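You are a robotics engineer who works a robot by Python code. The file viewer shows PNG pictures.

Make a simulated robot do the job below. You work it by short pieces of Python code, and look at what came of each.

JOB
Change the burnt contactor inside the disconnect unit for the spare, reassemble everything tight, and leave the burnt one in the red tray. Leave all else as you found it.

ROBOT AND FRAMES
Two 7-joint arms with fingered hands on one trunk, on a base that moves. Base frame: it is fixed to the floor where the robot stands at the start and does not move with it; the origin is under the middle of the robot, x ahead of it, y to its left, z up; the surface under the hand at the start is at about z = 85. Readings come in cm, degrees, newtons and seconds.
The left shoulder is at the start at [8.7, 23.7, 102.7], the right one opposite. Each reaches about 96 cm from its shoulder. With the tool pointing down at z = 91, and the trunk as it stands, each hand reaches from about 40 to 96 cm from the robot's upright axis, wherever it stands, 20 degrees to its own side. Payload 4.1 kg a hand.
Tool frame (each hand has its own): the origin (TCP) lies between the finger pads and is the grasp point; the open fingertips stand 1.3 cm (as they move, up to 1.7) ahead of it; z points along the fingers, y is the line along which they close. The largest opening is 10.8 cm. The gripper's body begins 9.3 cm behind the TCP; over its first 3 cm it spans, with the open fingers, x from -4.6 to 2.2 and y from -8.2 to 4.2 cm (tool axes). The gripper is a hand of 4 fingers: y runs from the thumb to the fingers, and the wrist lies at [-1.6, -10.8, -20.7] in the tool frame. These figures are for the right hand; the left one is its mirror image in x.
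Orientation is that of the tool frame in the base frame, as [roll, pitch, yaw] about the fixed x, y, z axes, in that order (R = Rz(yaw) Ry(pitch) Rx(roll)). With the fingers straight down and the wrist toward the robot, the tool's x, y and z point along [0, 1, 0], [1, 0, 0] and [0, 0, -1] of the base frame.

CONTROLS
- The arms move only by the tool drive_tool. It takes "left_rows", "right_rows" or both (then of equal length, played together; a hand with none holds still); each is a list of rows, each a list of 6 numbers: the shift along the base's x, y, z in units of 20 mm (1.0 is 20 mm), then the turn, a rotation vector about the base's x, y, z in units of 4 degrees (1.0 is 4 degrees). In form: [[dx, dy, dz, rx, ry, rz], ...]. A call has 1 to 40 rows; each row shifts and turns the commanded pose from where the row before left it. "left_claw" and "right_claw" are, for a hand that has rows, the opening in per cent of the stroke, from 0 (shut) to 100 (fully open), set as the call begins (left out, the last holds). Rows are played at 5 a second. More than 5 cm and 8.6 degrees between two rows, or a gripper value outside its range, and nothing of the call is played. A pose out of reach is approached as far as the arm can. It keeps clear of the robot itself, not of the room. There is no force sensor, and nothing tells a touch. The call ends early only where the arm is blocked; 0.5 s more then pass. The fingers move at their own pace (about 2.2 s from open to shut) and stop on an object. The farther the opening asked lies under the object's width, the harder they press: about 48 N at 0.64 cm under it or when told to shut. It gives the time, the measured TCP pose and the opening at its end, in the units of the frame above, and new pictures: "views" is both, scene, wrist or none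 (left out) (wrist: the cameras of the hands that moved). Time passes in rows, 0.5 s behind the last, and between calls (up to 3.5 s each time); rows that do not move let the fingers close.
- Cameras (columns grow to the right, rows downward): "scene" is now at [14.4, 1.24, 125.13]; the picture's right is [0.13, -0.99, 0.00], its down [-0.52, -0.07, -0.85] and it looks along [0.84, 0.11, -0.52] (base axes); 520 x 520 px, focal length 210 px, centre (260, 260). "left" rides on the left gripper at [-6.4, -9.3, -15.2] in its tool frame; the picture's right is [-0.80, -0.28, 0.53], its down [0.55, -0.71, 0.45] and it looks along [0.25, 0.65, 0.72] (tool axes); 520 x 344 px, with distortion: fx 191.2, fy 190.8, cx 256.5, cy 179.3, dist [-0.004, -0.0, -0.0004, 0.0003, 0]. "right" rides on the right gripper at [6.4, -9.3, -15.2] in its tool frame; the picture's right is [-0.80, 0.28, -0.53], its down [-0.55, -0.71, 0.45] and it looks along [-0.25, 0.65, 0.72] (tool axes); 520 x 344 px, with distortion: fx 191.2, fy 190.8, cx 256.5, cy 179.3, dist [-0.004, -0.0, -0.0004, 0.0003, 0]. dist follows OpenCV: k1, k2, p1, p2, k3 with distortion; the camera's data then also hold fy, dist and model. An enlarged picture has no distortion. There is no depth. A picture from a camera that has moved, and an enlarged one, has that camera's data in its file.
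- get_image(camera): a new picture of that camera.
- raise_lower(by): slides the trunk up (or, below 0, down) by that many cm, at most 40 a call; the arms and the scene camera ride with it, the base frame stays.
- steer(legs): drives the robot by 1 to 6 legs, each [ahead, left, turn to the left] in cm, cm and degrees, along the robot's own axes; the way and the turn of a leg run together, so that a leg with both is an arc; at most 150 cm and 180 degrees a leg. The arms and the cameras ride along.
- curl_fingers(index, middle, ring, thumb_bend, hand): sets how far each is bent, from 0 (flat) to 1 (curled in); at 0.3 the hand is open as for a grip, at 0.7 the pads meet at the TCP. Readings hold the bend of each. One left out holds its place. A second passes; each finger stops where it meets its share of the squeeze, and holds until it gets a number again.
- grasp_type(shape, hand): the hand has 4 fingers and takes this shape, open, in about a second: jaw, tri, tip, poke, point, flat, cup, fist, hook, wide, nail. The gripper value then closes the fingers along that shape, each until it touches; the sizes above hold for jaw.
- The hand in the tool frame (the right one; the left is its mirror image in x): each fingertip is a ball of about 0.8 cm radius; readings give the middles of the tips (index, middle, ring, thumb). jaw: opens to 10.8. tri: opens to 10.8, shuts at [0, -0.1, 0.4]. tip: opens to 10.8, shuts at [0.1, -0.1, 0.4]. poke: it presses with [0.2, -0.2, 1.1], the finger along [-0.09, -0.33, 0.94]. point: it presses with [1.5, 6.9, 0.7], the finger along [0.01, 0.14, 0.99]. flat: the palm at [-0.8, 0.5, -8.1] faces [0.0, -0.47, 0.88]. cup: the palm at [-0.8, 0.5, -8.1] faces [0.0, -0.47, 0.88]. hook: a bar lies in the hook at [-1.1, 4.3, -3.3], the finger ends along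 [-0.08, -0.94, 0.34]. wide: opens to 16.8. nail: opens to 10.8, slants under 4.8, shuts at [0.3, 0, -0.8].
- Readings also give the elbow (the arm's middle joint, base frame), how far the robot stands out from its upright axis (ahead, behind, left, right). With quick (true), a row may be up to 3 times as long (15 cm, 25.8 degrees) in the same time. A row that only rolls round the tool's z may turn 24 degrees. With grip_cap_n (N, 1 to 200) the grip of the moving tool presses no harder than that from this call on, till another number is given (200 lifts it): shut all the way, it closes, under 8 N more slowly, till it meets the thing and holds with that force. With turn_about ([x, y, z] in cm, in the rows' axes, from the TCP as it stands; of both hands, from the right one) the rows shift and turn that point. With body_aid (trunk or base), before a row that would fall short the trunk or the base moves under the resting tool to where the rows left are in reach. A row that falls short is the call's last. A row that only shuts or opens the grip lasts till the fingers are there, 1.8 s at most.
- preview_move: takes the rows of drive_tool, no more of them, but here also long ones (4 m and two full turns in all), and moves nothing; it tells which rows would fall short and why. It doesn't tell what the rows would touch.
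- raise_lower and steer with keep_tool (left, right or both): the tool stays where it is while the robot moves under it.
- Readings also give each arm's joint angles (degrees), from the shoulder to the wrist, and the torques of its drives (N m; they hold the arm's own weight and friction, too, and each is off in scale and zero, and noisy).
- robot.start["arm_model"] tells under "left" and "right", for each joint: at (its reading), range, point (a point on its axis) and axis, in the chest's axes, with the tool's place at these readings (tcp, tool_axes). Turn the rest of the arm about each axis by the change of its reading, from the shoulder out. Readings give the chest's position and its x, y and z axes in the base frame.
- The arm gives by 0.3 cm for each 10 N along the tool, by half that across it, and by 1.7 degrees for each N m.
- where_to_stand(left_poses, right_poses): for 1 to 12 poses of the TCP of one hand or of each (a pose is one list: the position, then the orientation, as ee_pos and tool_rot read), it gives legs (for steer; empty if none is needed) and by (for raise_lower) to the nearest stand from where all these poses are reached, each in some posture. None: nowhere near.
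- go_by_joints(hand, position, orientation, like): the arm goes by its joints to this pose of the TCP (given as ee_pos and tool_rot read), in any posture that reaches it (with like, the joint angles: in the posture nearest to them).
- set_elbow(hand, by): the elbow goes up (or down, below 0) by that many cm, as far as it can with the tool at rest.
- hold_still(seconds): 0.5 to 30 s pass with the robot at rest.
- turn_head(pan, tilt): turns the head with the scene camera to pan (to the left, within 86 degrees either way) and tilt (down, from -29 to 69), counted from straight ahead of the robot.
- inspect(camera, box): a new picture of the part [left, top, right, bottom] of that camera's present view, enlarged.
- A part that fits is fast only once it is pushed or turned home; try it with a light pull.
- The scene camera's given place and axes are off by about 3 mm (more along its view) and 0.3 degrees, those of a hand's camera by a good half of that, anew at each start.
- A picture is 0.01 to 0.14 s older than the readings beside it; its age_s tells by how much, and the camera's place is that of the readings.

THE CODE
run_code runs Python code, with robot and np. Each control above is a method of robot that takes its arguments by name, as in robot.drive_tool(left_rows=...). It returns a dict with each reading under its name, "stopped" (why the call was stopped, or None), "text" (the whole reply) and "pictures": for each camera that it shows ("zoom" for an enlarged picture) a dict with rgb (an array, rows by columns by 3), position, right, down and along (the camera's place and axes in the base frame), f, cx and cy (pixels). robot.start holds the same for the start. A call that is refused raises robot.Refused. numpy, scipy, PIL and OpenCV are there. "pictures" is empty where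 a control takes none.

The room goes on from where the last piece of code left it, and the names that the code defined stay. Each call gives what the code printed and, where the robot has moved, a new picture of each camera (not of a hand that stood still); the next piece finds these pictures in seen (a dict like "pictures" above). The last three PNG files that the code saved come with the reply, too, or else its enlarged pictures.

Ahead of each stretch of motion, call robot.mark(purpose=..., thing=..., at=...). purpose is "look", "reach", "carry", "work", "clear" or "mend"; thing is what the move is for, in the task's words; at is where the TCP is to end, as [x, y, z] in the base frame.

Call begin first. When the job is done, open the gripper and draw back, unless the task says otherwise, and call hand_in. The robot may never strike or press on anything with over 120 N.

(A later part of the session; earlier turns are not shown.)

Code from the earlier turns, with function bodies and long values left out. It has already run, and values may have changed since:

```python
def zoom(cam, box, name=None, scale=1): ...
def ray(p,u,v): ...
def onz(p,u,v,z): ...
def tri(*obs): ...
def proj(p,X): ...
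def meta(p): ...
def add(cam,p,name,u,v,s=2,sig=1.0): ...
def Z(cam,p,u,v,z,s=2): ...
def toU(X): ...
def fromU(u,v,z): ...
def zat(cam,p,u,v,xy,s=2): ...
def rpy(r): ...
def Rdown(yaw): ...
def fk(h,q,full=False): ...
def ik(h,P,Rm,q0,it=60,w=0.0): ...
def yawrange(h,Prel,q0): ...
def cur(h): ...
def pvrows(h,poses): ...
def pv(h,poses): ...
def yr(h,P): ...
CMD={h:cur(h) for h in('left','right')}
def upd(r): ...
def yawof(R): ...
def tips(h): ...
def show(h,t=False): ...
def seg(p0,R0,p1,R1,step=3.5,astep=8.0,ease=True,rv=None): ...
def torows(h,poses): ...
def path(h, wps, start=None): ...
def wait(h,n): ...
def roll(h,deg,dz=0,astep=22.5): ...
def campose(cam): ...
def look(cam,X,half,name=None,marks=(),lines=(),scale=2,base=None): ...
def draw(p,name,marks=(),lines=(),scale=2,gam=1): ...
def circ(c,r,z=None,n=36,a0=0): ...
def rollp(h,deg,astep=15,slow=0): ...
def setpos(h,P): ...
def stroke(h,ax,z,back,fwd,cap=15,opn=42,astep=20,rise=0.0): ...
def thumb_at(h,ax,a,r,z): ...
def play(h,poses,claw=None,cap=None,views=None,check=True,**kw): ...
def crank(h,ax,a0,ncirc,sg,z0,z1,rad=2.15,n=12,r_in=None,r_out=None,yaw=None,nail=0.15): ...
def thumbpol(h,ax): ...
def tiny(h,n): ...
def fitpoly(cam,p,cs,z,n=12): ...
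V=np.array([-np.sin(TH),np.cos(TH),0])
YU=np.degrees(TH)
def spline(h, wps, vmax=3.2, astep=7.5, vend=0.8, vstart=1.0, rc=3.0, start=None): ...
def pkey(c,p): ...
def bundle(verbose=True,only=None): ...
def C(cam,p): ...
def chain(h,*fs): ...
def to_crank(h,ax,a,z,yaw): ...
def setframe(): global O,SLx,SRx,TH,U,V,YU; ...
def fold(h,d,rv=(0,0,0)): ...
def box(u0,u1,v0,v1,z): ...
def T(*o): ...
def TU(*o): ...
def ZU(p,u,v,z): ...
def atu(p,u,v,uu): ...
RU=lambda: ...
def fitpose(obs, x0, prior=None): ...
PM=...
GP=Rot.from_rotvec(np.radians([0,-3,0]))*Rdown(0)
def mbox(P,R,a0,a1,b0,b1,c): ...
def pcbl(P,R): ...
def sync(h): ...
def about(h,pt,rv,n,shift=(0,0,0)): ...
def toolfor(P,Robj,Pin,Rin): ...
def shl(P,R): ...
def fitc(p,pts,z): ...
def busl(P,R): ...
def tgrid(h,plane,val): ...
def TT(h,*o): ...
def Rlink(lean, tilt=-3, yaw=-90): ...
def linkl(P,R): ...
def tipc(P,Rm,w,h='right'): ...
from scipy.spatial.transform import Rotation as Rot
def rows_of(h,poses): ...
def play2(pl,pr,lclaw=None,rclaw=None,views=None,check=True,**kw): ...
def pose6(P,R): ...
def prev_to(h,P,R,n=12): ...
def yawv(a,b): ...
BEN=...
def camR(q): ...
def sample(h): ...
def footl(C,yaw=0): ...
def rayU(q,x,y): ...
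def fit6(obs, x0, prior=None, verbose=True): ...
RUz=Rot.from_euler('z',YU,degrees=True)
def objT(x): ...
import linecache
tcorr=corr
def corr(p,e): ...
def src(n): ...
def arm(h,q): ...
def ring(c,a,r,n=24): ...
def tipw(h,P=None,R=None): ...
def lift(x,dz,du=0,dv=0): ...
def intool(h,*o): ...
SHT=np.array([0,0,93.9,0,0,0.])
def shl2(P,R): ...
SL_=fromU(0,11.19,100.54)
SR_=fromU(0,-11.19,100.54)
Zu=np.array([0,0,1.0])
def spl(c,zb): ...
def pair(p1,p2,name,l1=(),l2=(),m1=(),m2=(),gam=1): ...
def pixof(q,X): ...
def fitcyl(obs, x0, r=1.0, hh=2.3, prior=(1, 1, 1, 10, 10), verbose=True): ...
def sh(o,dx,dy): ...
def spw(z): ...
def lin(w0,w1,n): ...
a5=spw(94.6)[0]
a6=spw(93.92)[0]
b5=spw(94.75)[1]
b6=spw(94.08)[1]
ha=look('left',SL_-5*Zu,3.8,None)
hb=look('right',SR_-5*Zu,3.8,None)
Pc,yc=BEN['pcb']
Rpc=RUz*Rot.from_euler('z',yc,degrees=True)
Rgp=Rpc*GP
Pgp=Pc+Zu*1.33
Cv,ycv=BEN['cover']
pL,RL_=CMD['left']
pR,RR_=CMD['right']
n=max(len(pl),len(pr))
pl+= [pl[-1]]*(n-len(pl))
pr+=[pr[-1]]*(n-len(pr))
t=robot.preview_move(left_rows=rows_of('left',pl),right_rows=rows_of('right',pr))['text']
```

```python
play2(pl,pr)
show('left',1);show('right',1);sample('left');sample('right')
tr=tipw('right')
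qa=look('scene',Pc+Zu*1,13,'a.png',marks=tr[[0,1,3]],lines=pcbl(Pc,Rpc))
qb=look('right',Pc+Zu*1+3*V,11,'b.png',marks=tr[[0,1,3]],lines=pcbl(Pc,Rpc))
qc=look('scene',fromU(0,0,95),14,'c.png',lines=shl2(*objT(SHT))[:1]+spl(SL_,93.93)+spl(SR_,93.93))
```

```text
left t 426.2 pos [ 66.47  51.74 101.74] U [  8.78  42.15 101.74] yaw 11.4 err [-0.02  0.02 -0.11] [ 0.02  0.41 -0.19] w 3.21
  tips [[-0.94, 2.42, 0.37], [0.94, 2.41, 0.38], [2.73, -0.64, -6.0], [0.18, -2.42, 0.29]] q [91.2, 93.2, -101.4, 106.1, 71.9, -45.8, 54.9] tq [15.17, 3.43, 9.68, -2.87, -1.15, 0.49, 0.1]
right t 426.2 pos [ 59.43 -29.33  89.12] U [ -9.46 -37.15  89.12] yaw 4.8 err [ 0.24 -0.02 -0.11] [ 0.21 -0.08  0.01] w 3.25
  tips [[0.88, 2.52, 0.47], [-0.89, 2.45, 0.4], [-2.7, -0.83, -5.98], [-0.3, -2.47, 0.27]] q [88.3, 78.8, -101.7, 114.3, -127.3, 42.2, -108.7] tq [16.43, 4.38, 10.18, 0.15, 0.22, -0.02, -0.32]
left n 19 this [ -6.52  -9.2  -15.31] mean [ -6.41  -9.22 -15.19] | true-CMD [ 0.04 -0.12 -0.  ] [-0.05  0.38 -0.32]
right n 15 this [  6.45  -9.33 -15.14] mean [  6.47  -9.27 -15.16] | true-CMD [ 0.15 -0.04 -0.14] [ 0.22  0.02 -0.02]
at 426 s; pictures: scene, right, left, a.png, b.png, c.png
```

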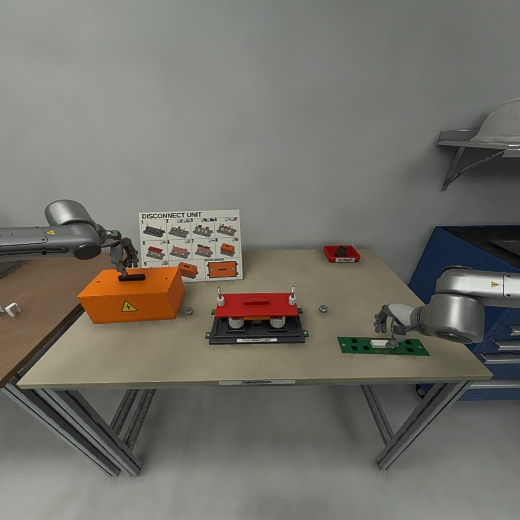

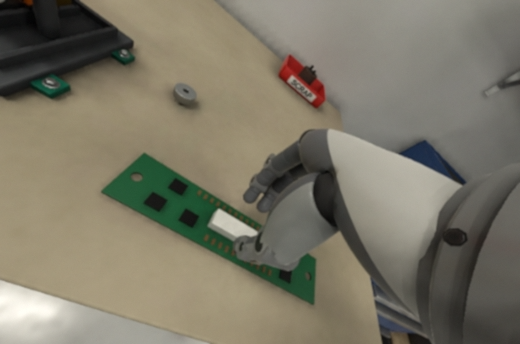

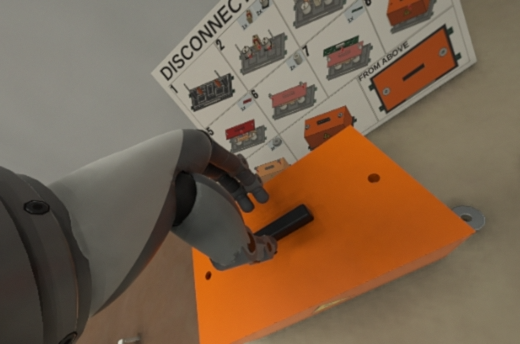

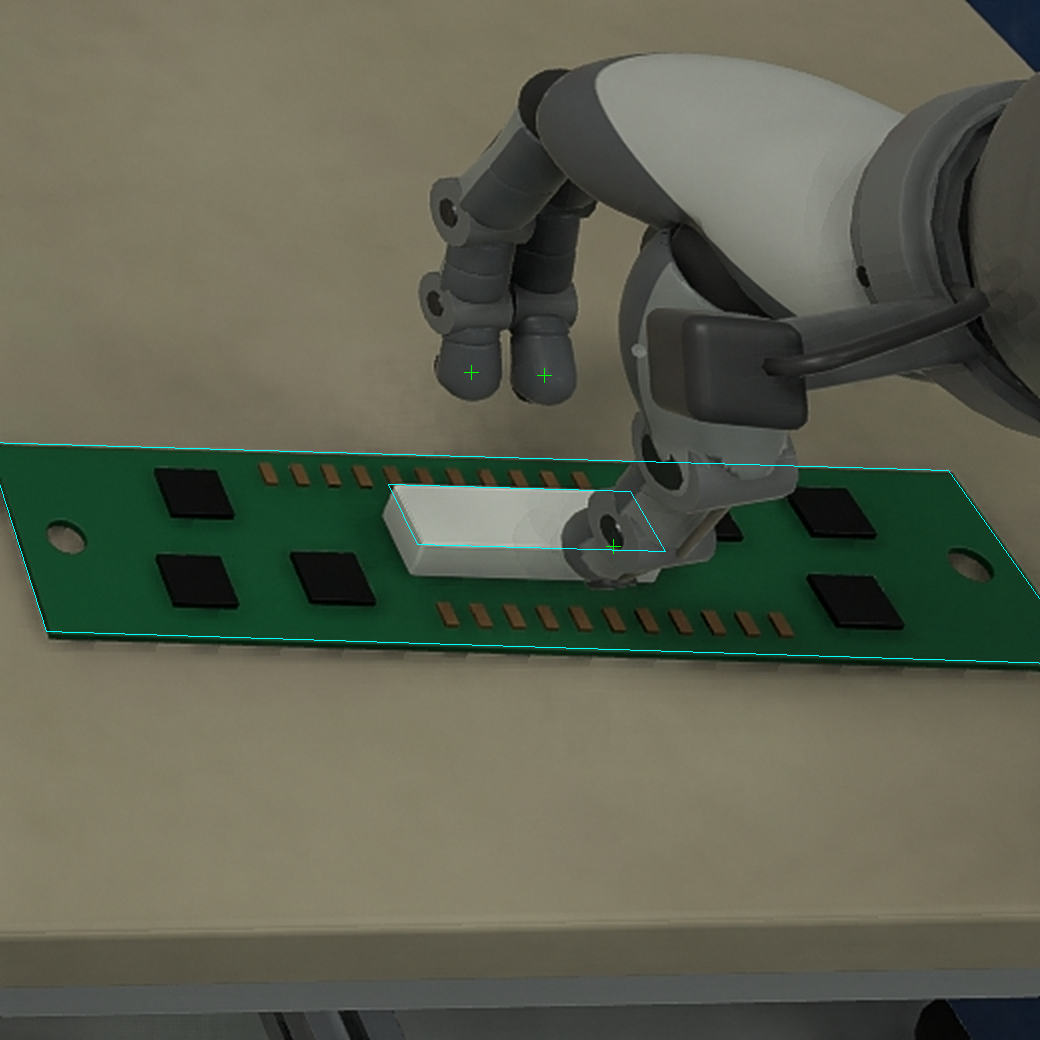

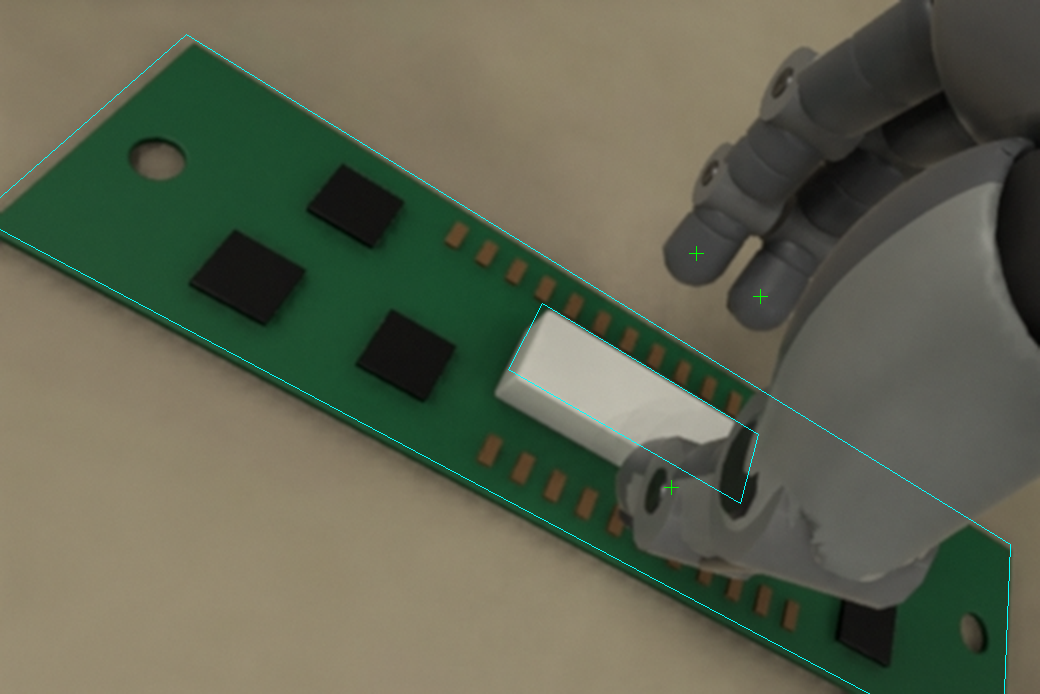

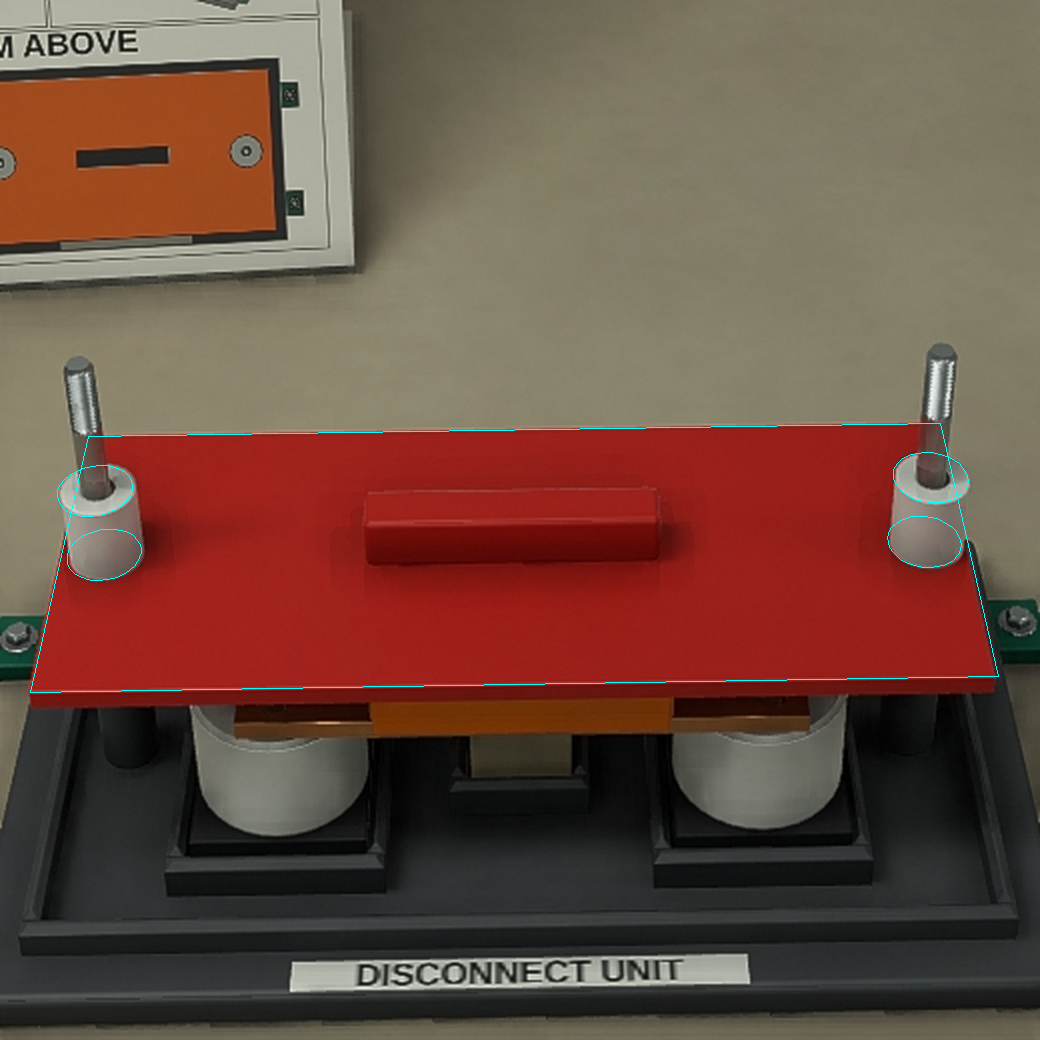

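```python
fold('right',[0.12,-0.03,-0.1],[0.2,0,0])
play('right',spline('right',[(Pgp,Rgp)],vend=0.4,vstart=0.6),claw=25);show('right',1);sample('right')
qP0=look('right',Pc+Zu*0.5+3*V,12)
play('right',wait('right',6),claw=0,cap=12);show('right',1);sample('right')
tr=tipw('right')
qa=look('scene',Pc+Zu*1,13,'a.png',marks=tr[[0,1,3]],lines=pcbl(Pc,Rpc))
qb=look('right',Pc+Zu*0.5+3*V,12,'b.png',marks=tr[[0,1,3]],lines=pcbl(Pc,Rpc))
qc=look('right',Pc+Zu*1+1*V,4.5,'c.png',marks=tr[[0,1,3]],lines=pcbl(Pc,Rpc))
```

```text
right t 427.3 pos [ 59.2  -29.39  86.72] U [ -9.7  -37.18  86.72] yaw 4.8 err [ 0.01 -0.08 -0.01] [-0.11  0.09  0.01] w 2.64
  tips [[0.88, 2.12, 0.47], [-0.96, 2.01, 0.45], [-2.68, -0.83, -6.12], [-0.04, -1.7, 0.2]] q [85.3, 77.1, -101.1, 114.2, -131.7, 42.6, -105.6] tq [16.25, 4.69, 10.16, 0.82, 0.05, -0.17, -0.32]
right n 16 this [  6.65  -9.27 -15.07] mean [  6.48  -9.27 -15.15] | true-CMD [-0.    0.06 -0.09] [-0.21  0.13  0.01]
right t 429.4 pos [ 59.18 -29.4   86.73] U [ -9.72 -37.19  86.73] yaw 4.7 err [-0.01 -0.09  0.  ] [-0.42  0.17 -0.09] w 1.36
  tips [[1.05, 1.48, 0.45], [-1.09, 1.4, 0.42], [-2.7, -0.64, -6.99], [0.01, -1.5, 0.24]] q [85.4, 77.1, -101.1, 114.2, -131.7, 42.7, -105.6] tq [16.77, 5.08, 10.05, 0.27, 0.38, -0.12, -0.26]
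right n 17 this [  6.56  -9.29 -15.08] mean [  6.48  -9.27 -15.15] | true-CMD [-0.02  0.04 -0.08] [-0.27  0.16  0.01]
at 429 s; pictures: scene, right, a.png, b.png, c.png
```

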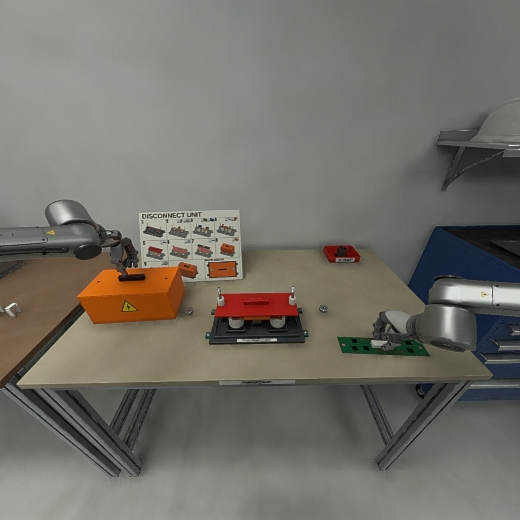

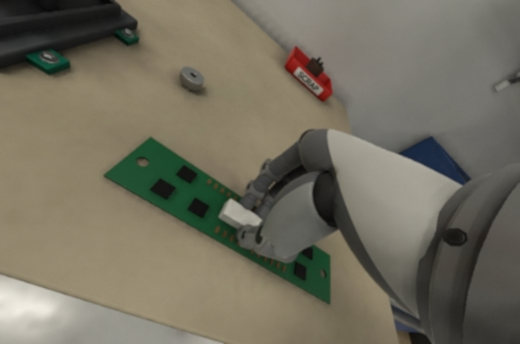

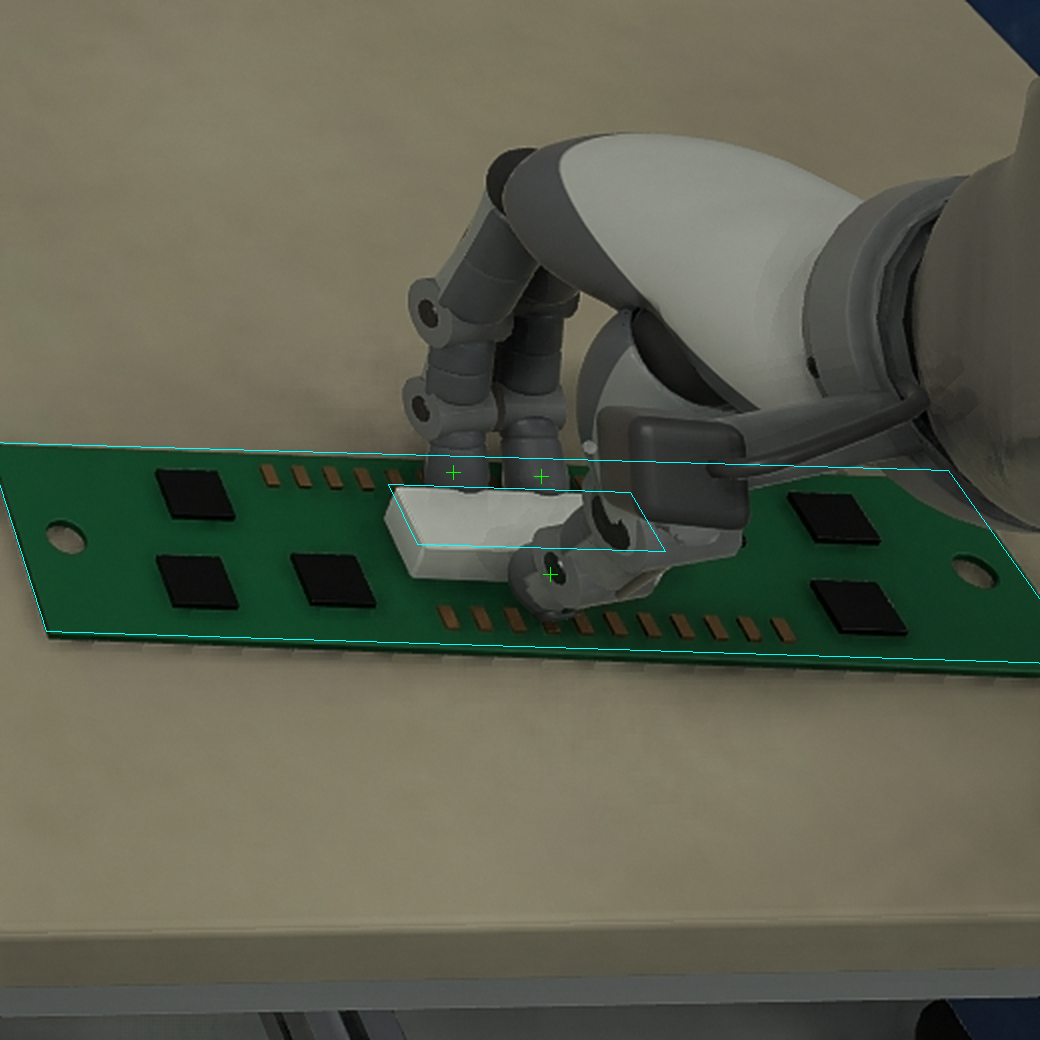

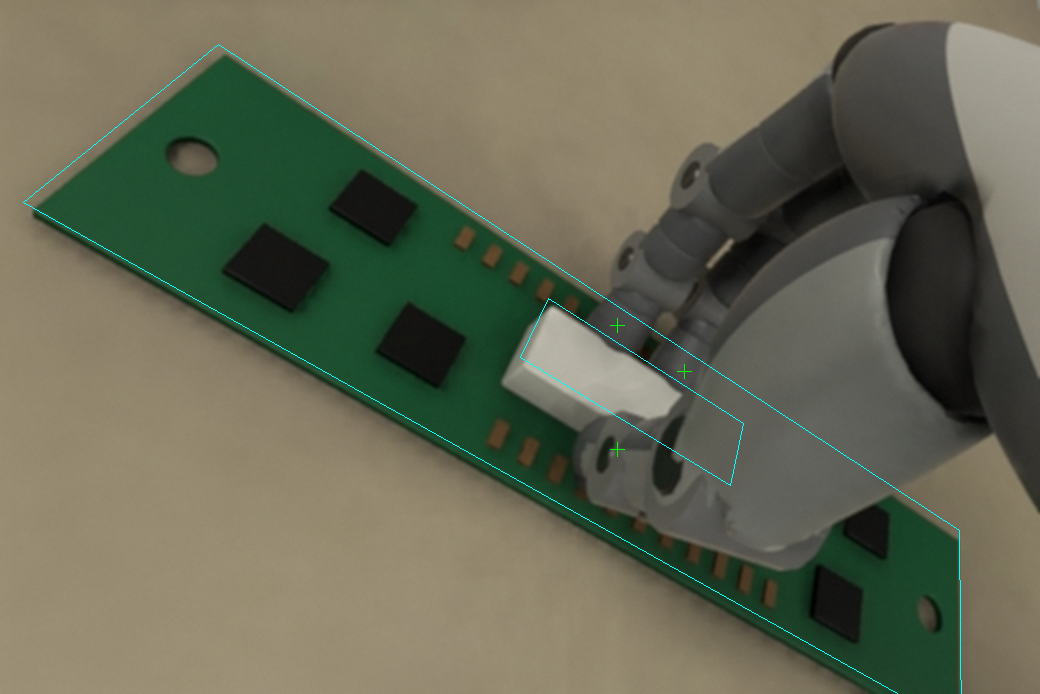

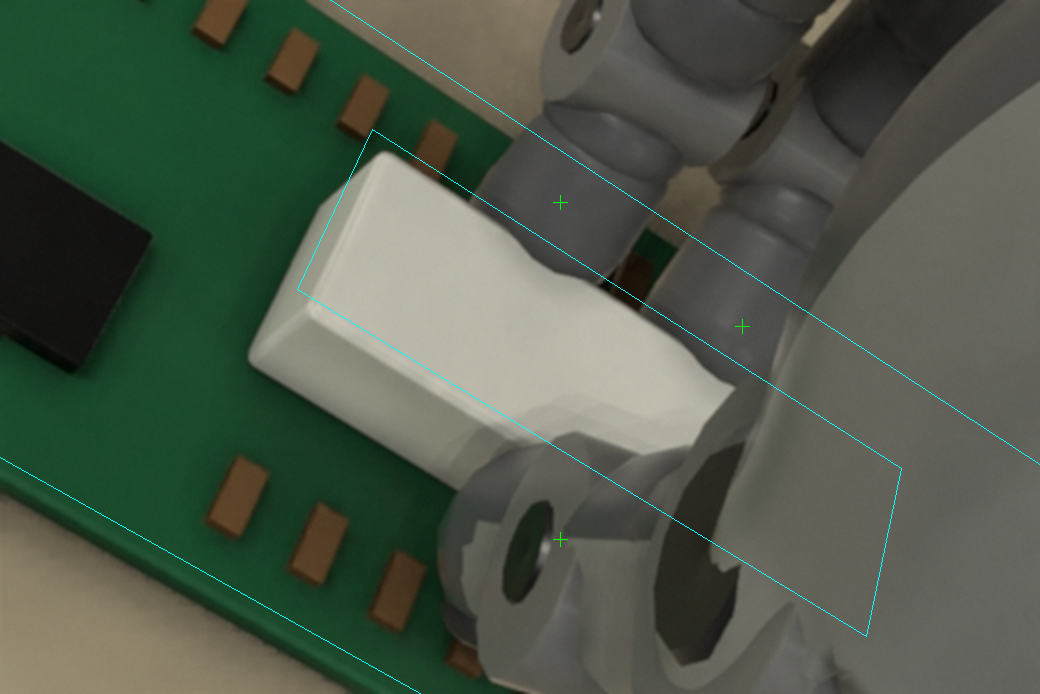

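```python
xp=np.array([-9.8,-37.14,85.4,0,0,-3.8]);PCT=np.array([0,0,96.48,0,0,0.]);Br=CMD['right']
robot.mark(purpose='carry',thing='circuit board',at=[float(v) for v in tcorr('right',xp,PCT)[0]])
qPB=qb
play('right',spline('right',[(Br[0]+Zu*2.0,Br[1])],vstart=0.3,vmax=0.7,vend=0.7));show('right',1)
Pq,Rq=objT(lift(xp,2.0))
qa=look('scene',Pc+Zu*3,13,'a.png',lines=pcbl(Pq,Rq))
qb=look('right',Pc+Zu*2.5+3*V,12,'b.png',lines=pcbl(Pq,Rq))
```

```text
right t 430.7 pos [ 59.09 -29.31  88.79] U [ -9.79 -37.09  88.79] yaw 4.7 err [-0.1   0.    0.06] [-0.32  0.17 -0.09] w 1.38
  tips [[1.05, 1.48, 0.45], [-0.87, 1.42, 0.42], [-2.7, -0.38, -7.09], [0.01, -1.5, 0.24]] q [87.6, 78.6, -100.9, 114.9, -128.2, 43.3, -108.1] tq [17.19, 4.4, 10.29, 0.09, 0.27, -0.3, -0.33]
at 431 s; pictures: scene, right, a.png, b.png
```

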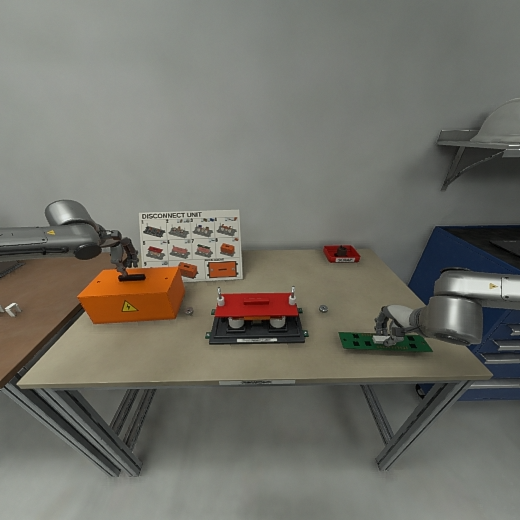

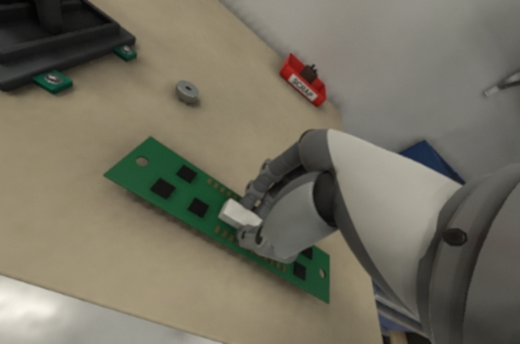

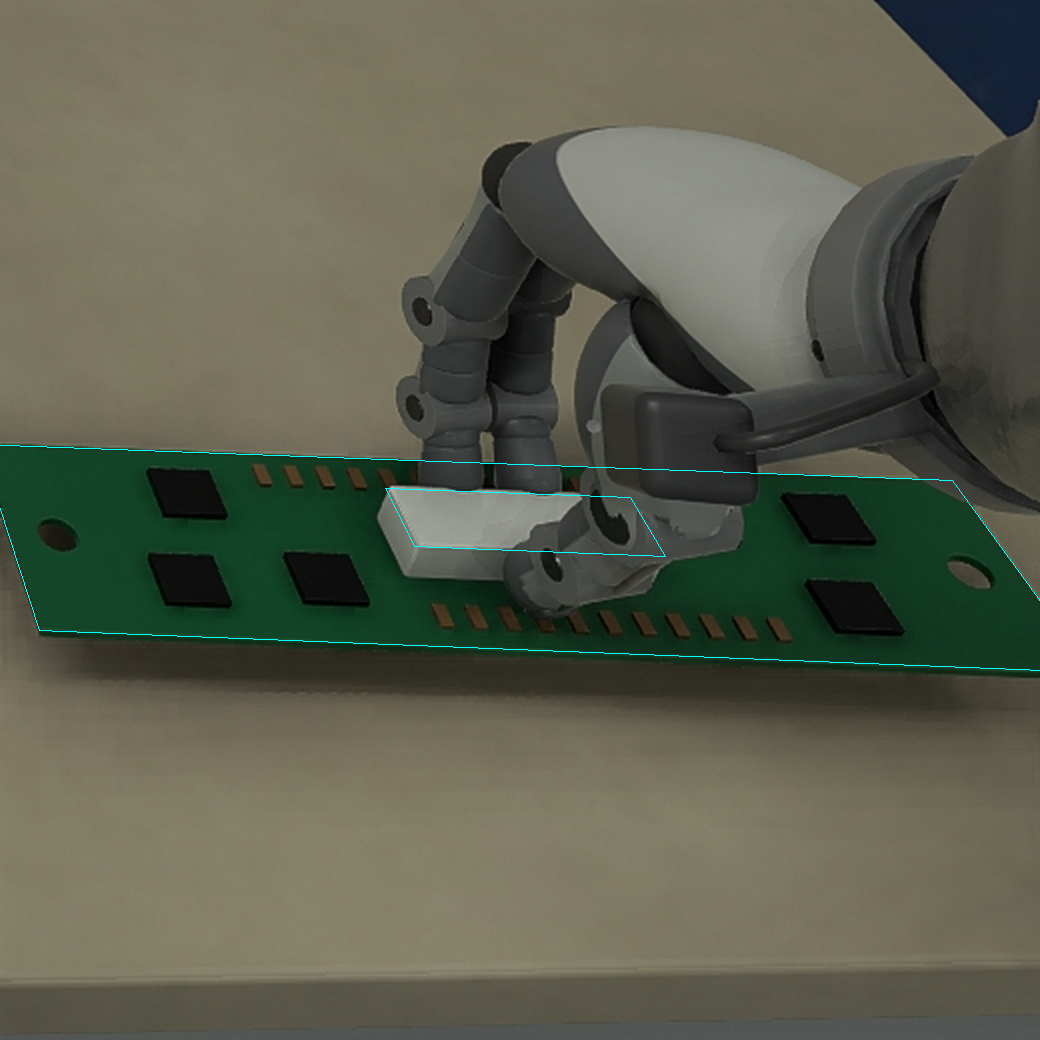

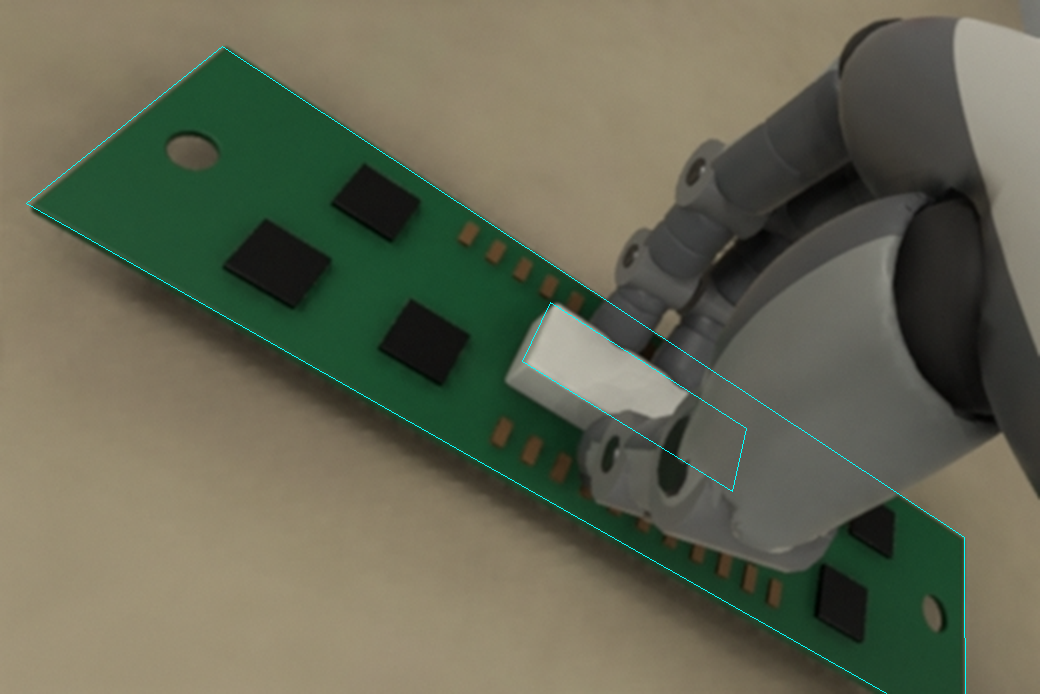

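```python
wh=tcorr('right',xp,lift(PCT,101.7-96.48),base=Br)
ps=spline('right',[(Br[0]+Zu*7,Br[1]),(fromU(-6,-25,103.8),wh[1]),(fromU(-1,-4,104.4),wh[1]),wh],vmax=2.5,vstart=0.8,vend=0.5,rc=4)
for q,Q in ps: print(np.round(toU(q),1),end=' ')
play('right',ps);show('right',1);sample('right')
def pcb2(P,R): return pcbl(P,R)[:1]+[[P+R.apply(x) for x in circ(np.array([0,s*11.17,0]),.55,n=20)] for s in(1,-1)]
Pq,Rq=objT(lift(PCT,101.7-96.48))
s1=look('scene',fromU(0,10.5,100.8),3.5,'a.png',lines=pcb2(Pq,Rq))
s2=look('scene',fromU(0,-10.5,100.8),3.5,'b.png',lines=pcb2(Pq,Rq))
s3=look('right',fromU(0,11,100.5),6,None);s4=look('right',fromU(0,-11,101.5),6,None)
stud=lambda S:[circ(S-Zu*2,0.42,98.54),circ(S-Zu*4.31,1.0,96.23)]
pair(s3,s4,'c.png',pcb2(Pq,Rq)+stud(SL_),pcb2(Pq,Rq)+stud(SR_))
```

```text
[ -9.7 -37.1  89.5] [ -9.7 -37.1  90.9] [ -9.6 -36.9  92.8] [ -9.3 -35.8  94.8] [ -8.7 -34.   96.3] [ -8.2 -32.1  97.9] [ -7.6 -30.2  99.4] [ -7.  -28.4 101. ] [ -6.5 -26.4 102.4] [ -5.9 -24.4 103.4] [ -5.3 -22.1 103.8] [ -4.7 -19.7 104. ] [ -4.2 -17.3 104. ] [ -3.6 -14.8 104.1] [ -3.  -12.4 104.2] [ -2.4 -10.  104.2] [ -1.8  -7.6 104.3] [ -1.3  -5.1 104.3] [ -0.7  -3.  104. ] [ -0.3  -1.4 103.5] [ -0.   -0.4 103.2] [  0.1   0.  103. ] right t 435.8 pos [ 63.72   8.92 103.15] U [  0.11   0.13 103.15] yaw 8.7 err [-0.    0.08  0.12] [-0.2  -0.03  0.11] w 1.19
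  tips [[0.85, 1.35, 0.49], [-1.0, 1.23, 0.39], [-2.7, -0.38, -7.09], [0.02, -1.55, 0.35]] q [109.3, 31.5, -90.6, 88.8, -107.4, 65.4, -100.8] tq [22.27, 7.92, 10.99, -2.33, 0.04, -0.14, -0.26]
right n 18 this [  6.39  -9.32 -15.24] mean [  6.48  -9.27 -15.15] | true-CMD [-0.04  0.    0.21] [-0.13 -0.05  0.08]
at 436 s; pictures: scene, right, a.png, b.png, c.png
```

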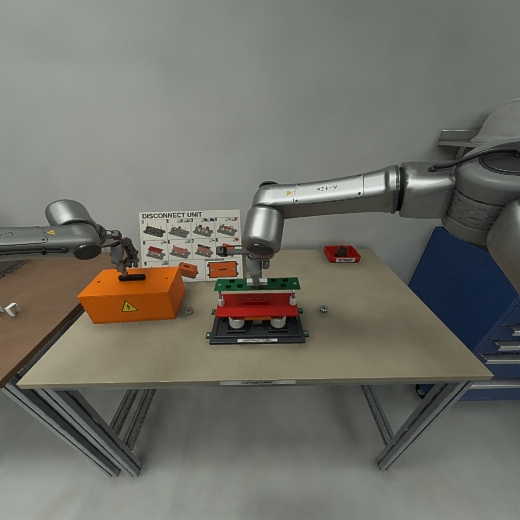

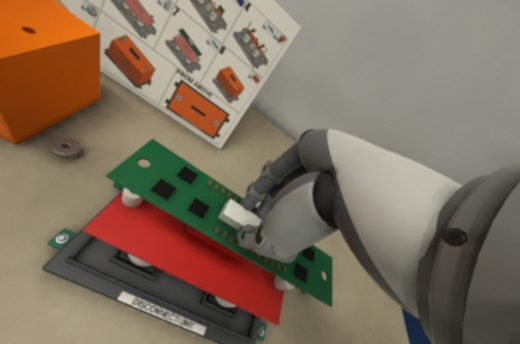

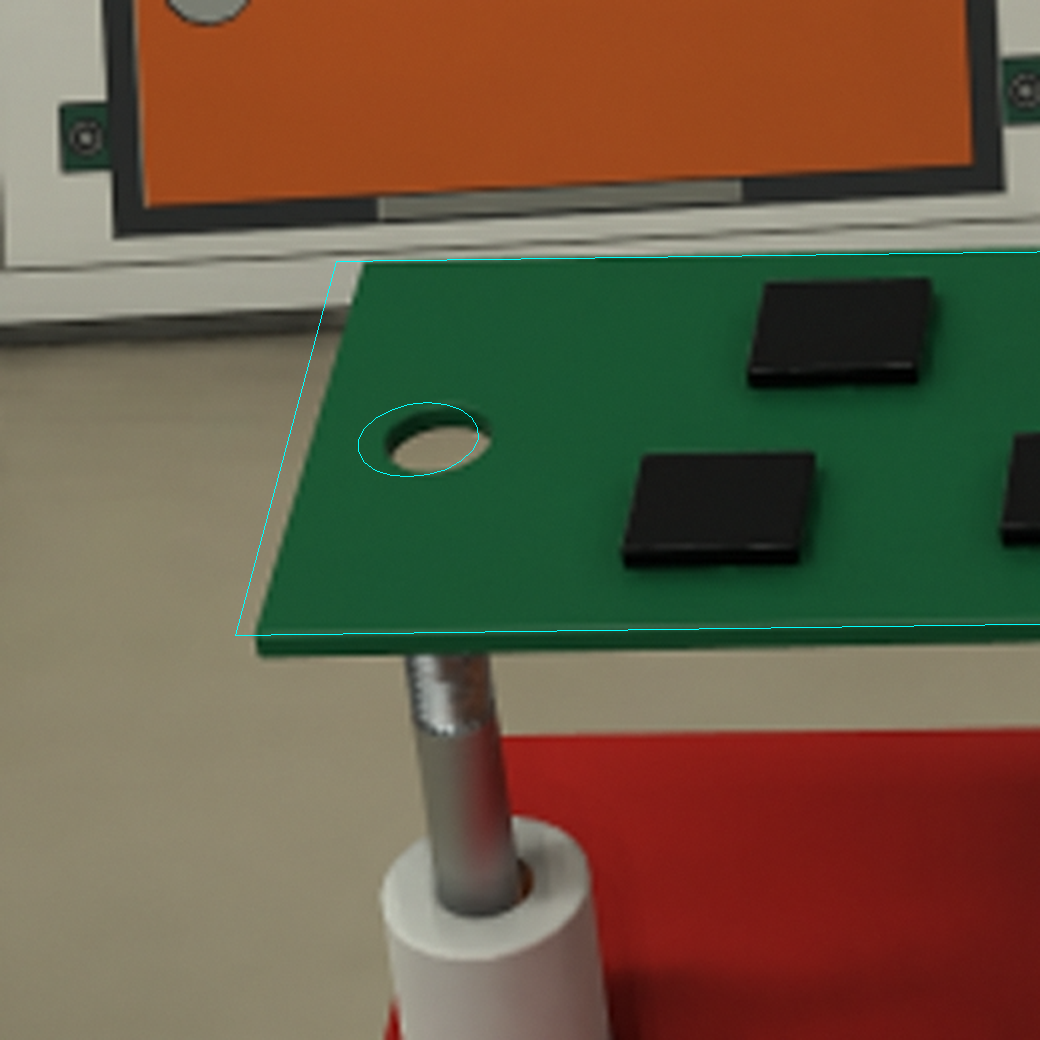

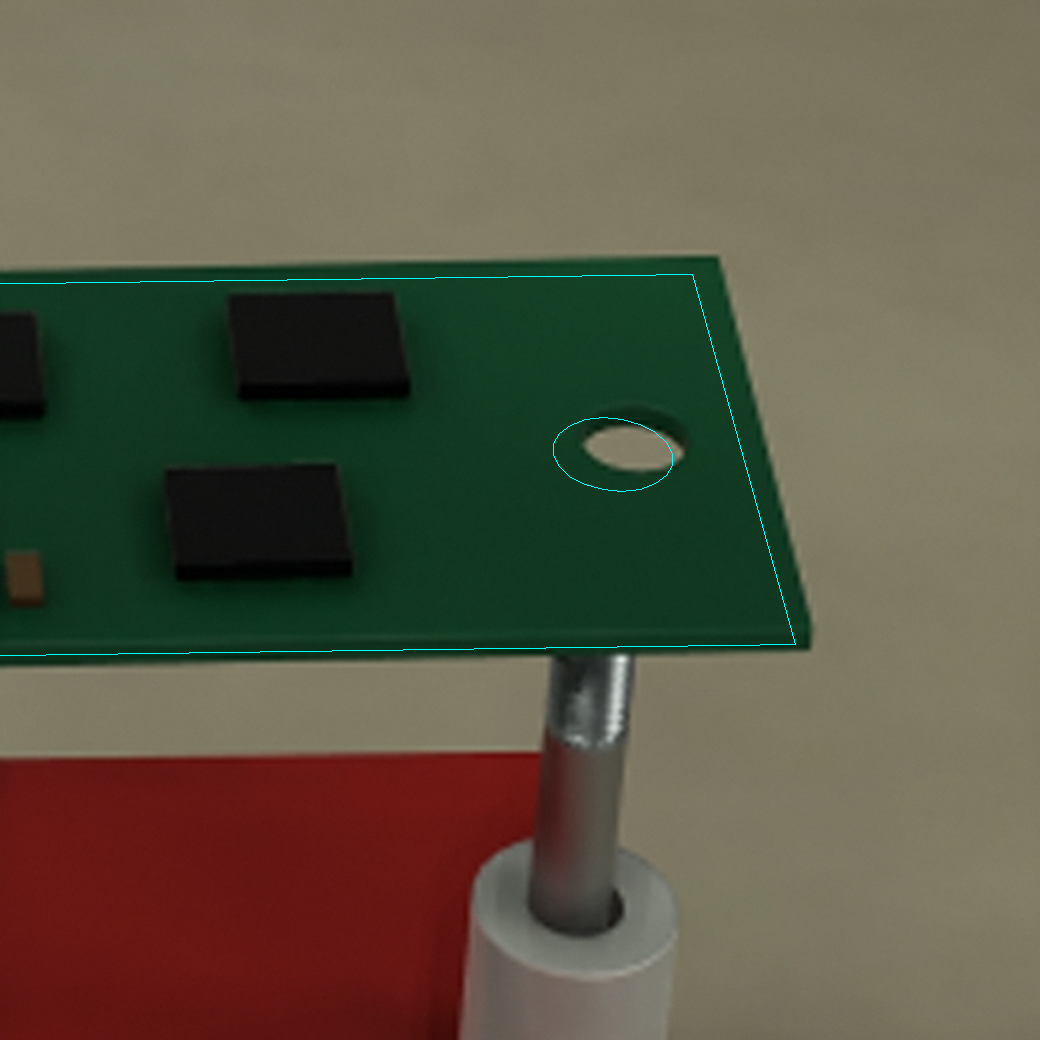

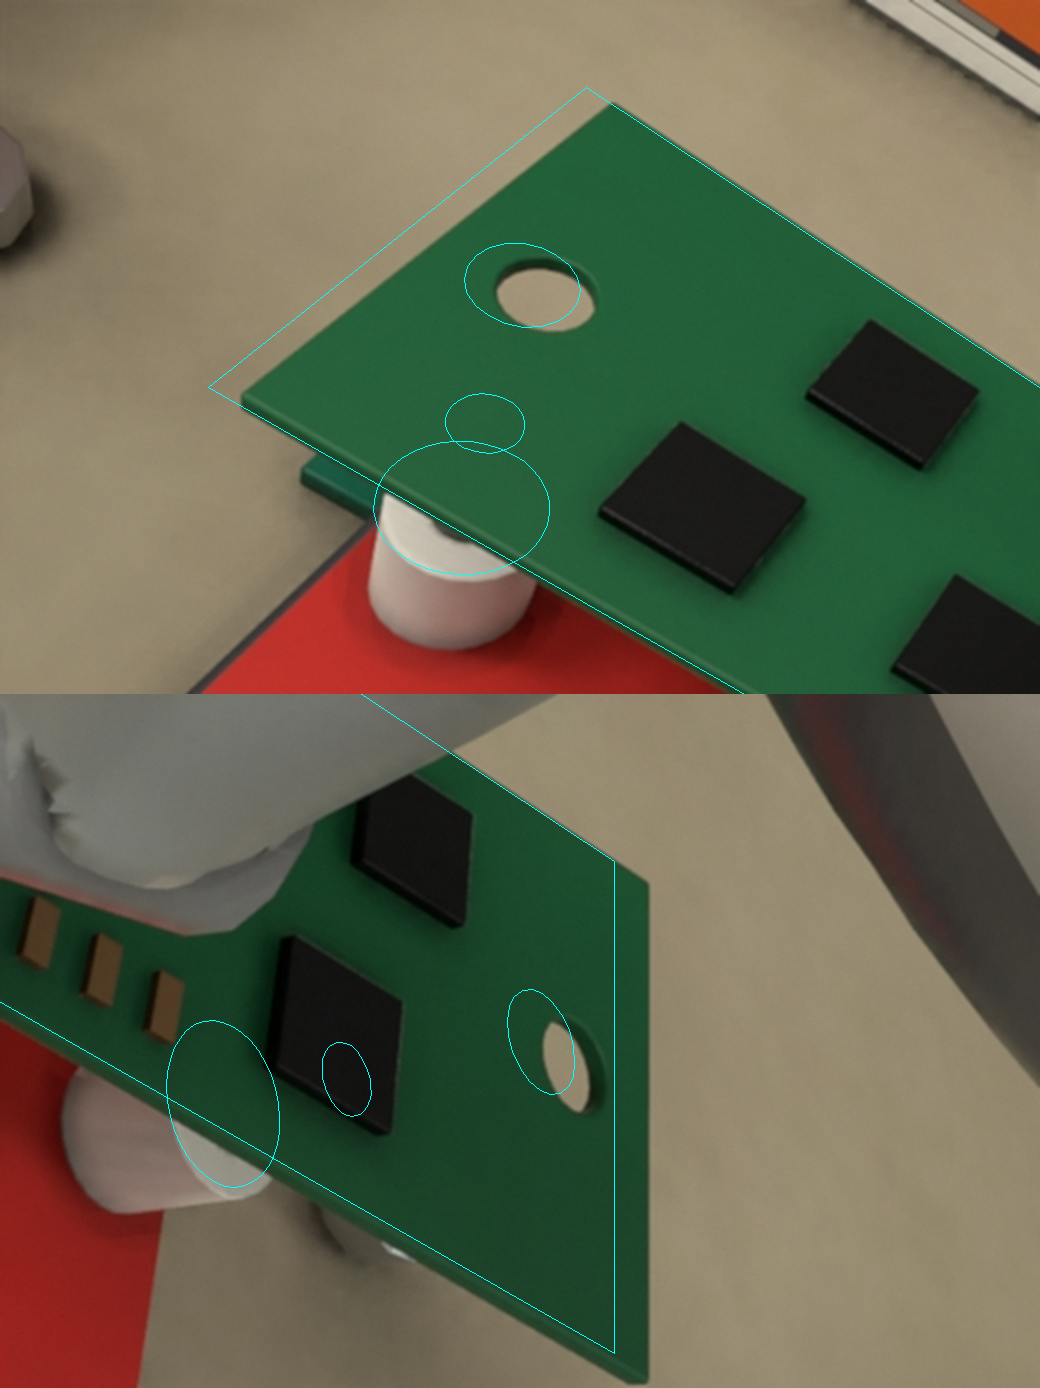

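```python
a_,b_=2.76,12.34
PM2=dict(FL=(-a_,b_,0),FR=(-a_,-b_,0),BL=(a_,b_,0),BR=(a_,-b_,0),hL=(0,11.17,0),hR=(0,-11.17,0),FL0=(-a_,b_,-.25),FR0=(-a_,-b_,-.25))
oa=[(s1,363,262,PM2['BL']),(s1,256,633,PM2['FL']),(s1,438,440,PM2['hL']),(s1,260,657,PM2['FL0']),(s2,719,256,PM2['BR']),(s2,812,625,PM2['FR']),(s2,633,437,PM2['hR']),(s2,809,649,PM2['FR0'])]
ob=[(s3,611,103,PM2['BL']),(s3,242,396,PM2['FL']),(s3,547,294,PM2['hL']),(s4,649,190,PM2['BR']),(s4,649,686,PM2['FR']),(s4,575,370,PM2['hR'])]
for nm,o in dict(scene=oa,right=ob,all=oa+ob).items():
    print(nm);x=fit6(o,lift(PCT,5.2),prior=[1,1,1,5,5,10])
    Pq,Rq=objT(x);print('  holes',toU(Pq+Rq.apply(PM2['hL'])),toU(Pq+Rq.apply(PM2['hR'])))
print('tri',TU((s1,438,440),(s3,547,294)),TU((s2,633,437),(s4,575,370)))
print('shanks',atu(s1,457,750,0),atu(s2,583,760,0))
```

```text
scene
pose [ -0.04  -0.14 101.84  -1.24   0.01  -0.93] sd [0.04 0.02 0.04 0.24 0.34 0.29] res [0.01 0.01 0.01 0.01 0.02 0.01 0.02 0.01]
  holes [  0.14  11.02 101.59] [ -0.22 -11.31 102.08]
right
pose [ -0.05  -0.2  101.8   -1.17   0.02  -0.92] sd [0.03 0.04 0.04 0.38 0.46 0.23] res [0.01 0.01 0.01 0.02 0.01 0.01]
  holes [  0.13  10.97 101.57] [ -0.22 -11.36 102.03]
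all
pose [ -0.04  -0.15 101.82  -1.3    0.09  -1.01] sd [0.02 0.01 0.02 0.1  0.27 0.1 ] res [0.04 0.02 0.01 0.01 0.01 0.02 0.03 0.01 0.02 0.05 0.04 0.03 0.01 0.01]
  holes [  0.15  11.01 101.57] [ -0.24 -11.32 102.07]
tri (array([  0.14,  11.  , 101.57]), [0.03, 0.03]) (array([ -0.26, -11.28, 102.1 ]), [0.0, 0.0])
shanks [-0.   11.21 97.97] [  0.   -11.18  98.03]
at 436 s; pictures: none, as the robot has not moved
```

```python
xp=np.array([-0.04,-0.15,101.82,-1.27,0.05,-0.98]);Br=CMD['right']
pw=lambda z:tcorr('right',xp,lift(PCT,z-96.48),base=Br)
robot.mark(purpose='work',thing='circuit board',at=list(map(float,pw(96.48)[0])))
play('right',lin(Br,pw(101.15),3)+[pw(101.15)]+lin(pw(101.15),pw(100.3),4));show('right',1);sample('right')
Pq,Rq=objT(lift(PCT,100.3-96.48))
s1=look('scene',fromU(0,10.5,100.2),3.5,'a.png',lines=pcb2(Pq,Rq))
s2=look('scene',fromU(0,-10.5,100.2),3.5,'b.png',lines=pcb2(Pq,Rq))
s3=look('right',fromU(0,11,100),6,None);s4=look('right',fromU(0,-11,100),6,None)
pair(s3,s4,'c.png',pcb2(Pq,Rq),pcb2(Pq,Rq))
```

```text
right t 437.9 pos [ 63.76   9.14 101.42] U [  0.18   0.34 101.42] yaw 9.4 err [ 0.02  0.17 -0.09] [-0.15 -0.15 -0.08] w 1.13
  tips [[0.93, 1.33, 0.51], [-0.9, 1.26, 0.4], [-2.7, -0.38, -7.09], [0.02, -1.55, 0.35]] q [107.7, 31.6, -91.0, 89.8, -109.6, 63.3, -99.3] tq [21.0, 7.08, 9.85, -2.54, 0.0, 0.1, -0.33]
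right n 19 this [  6.53  -9.34 -15.22] mean [  6.48  -9.27 -15.15] | true-CMD [-0.02  0.24 -0.01] [-0.07 -0.27  0.01]
at 438 s; pictures: scene, right, a.png, b.png, c.png
```

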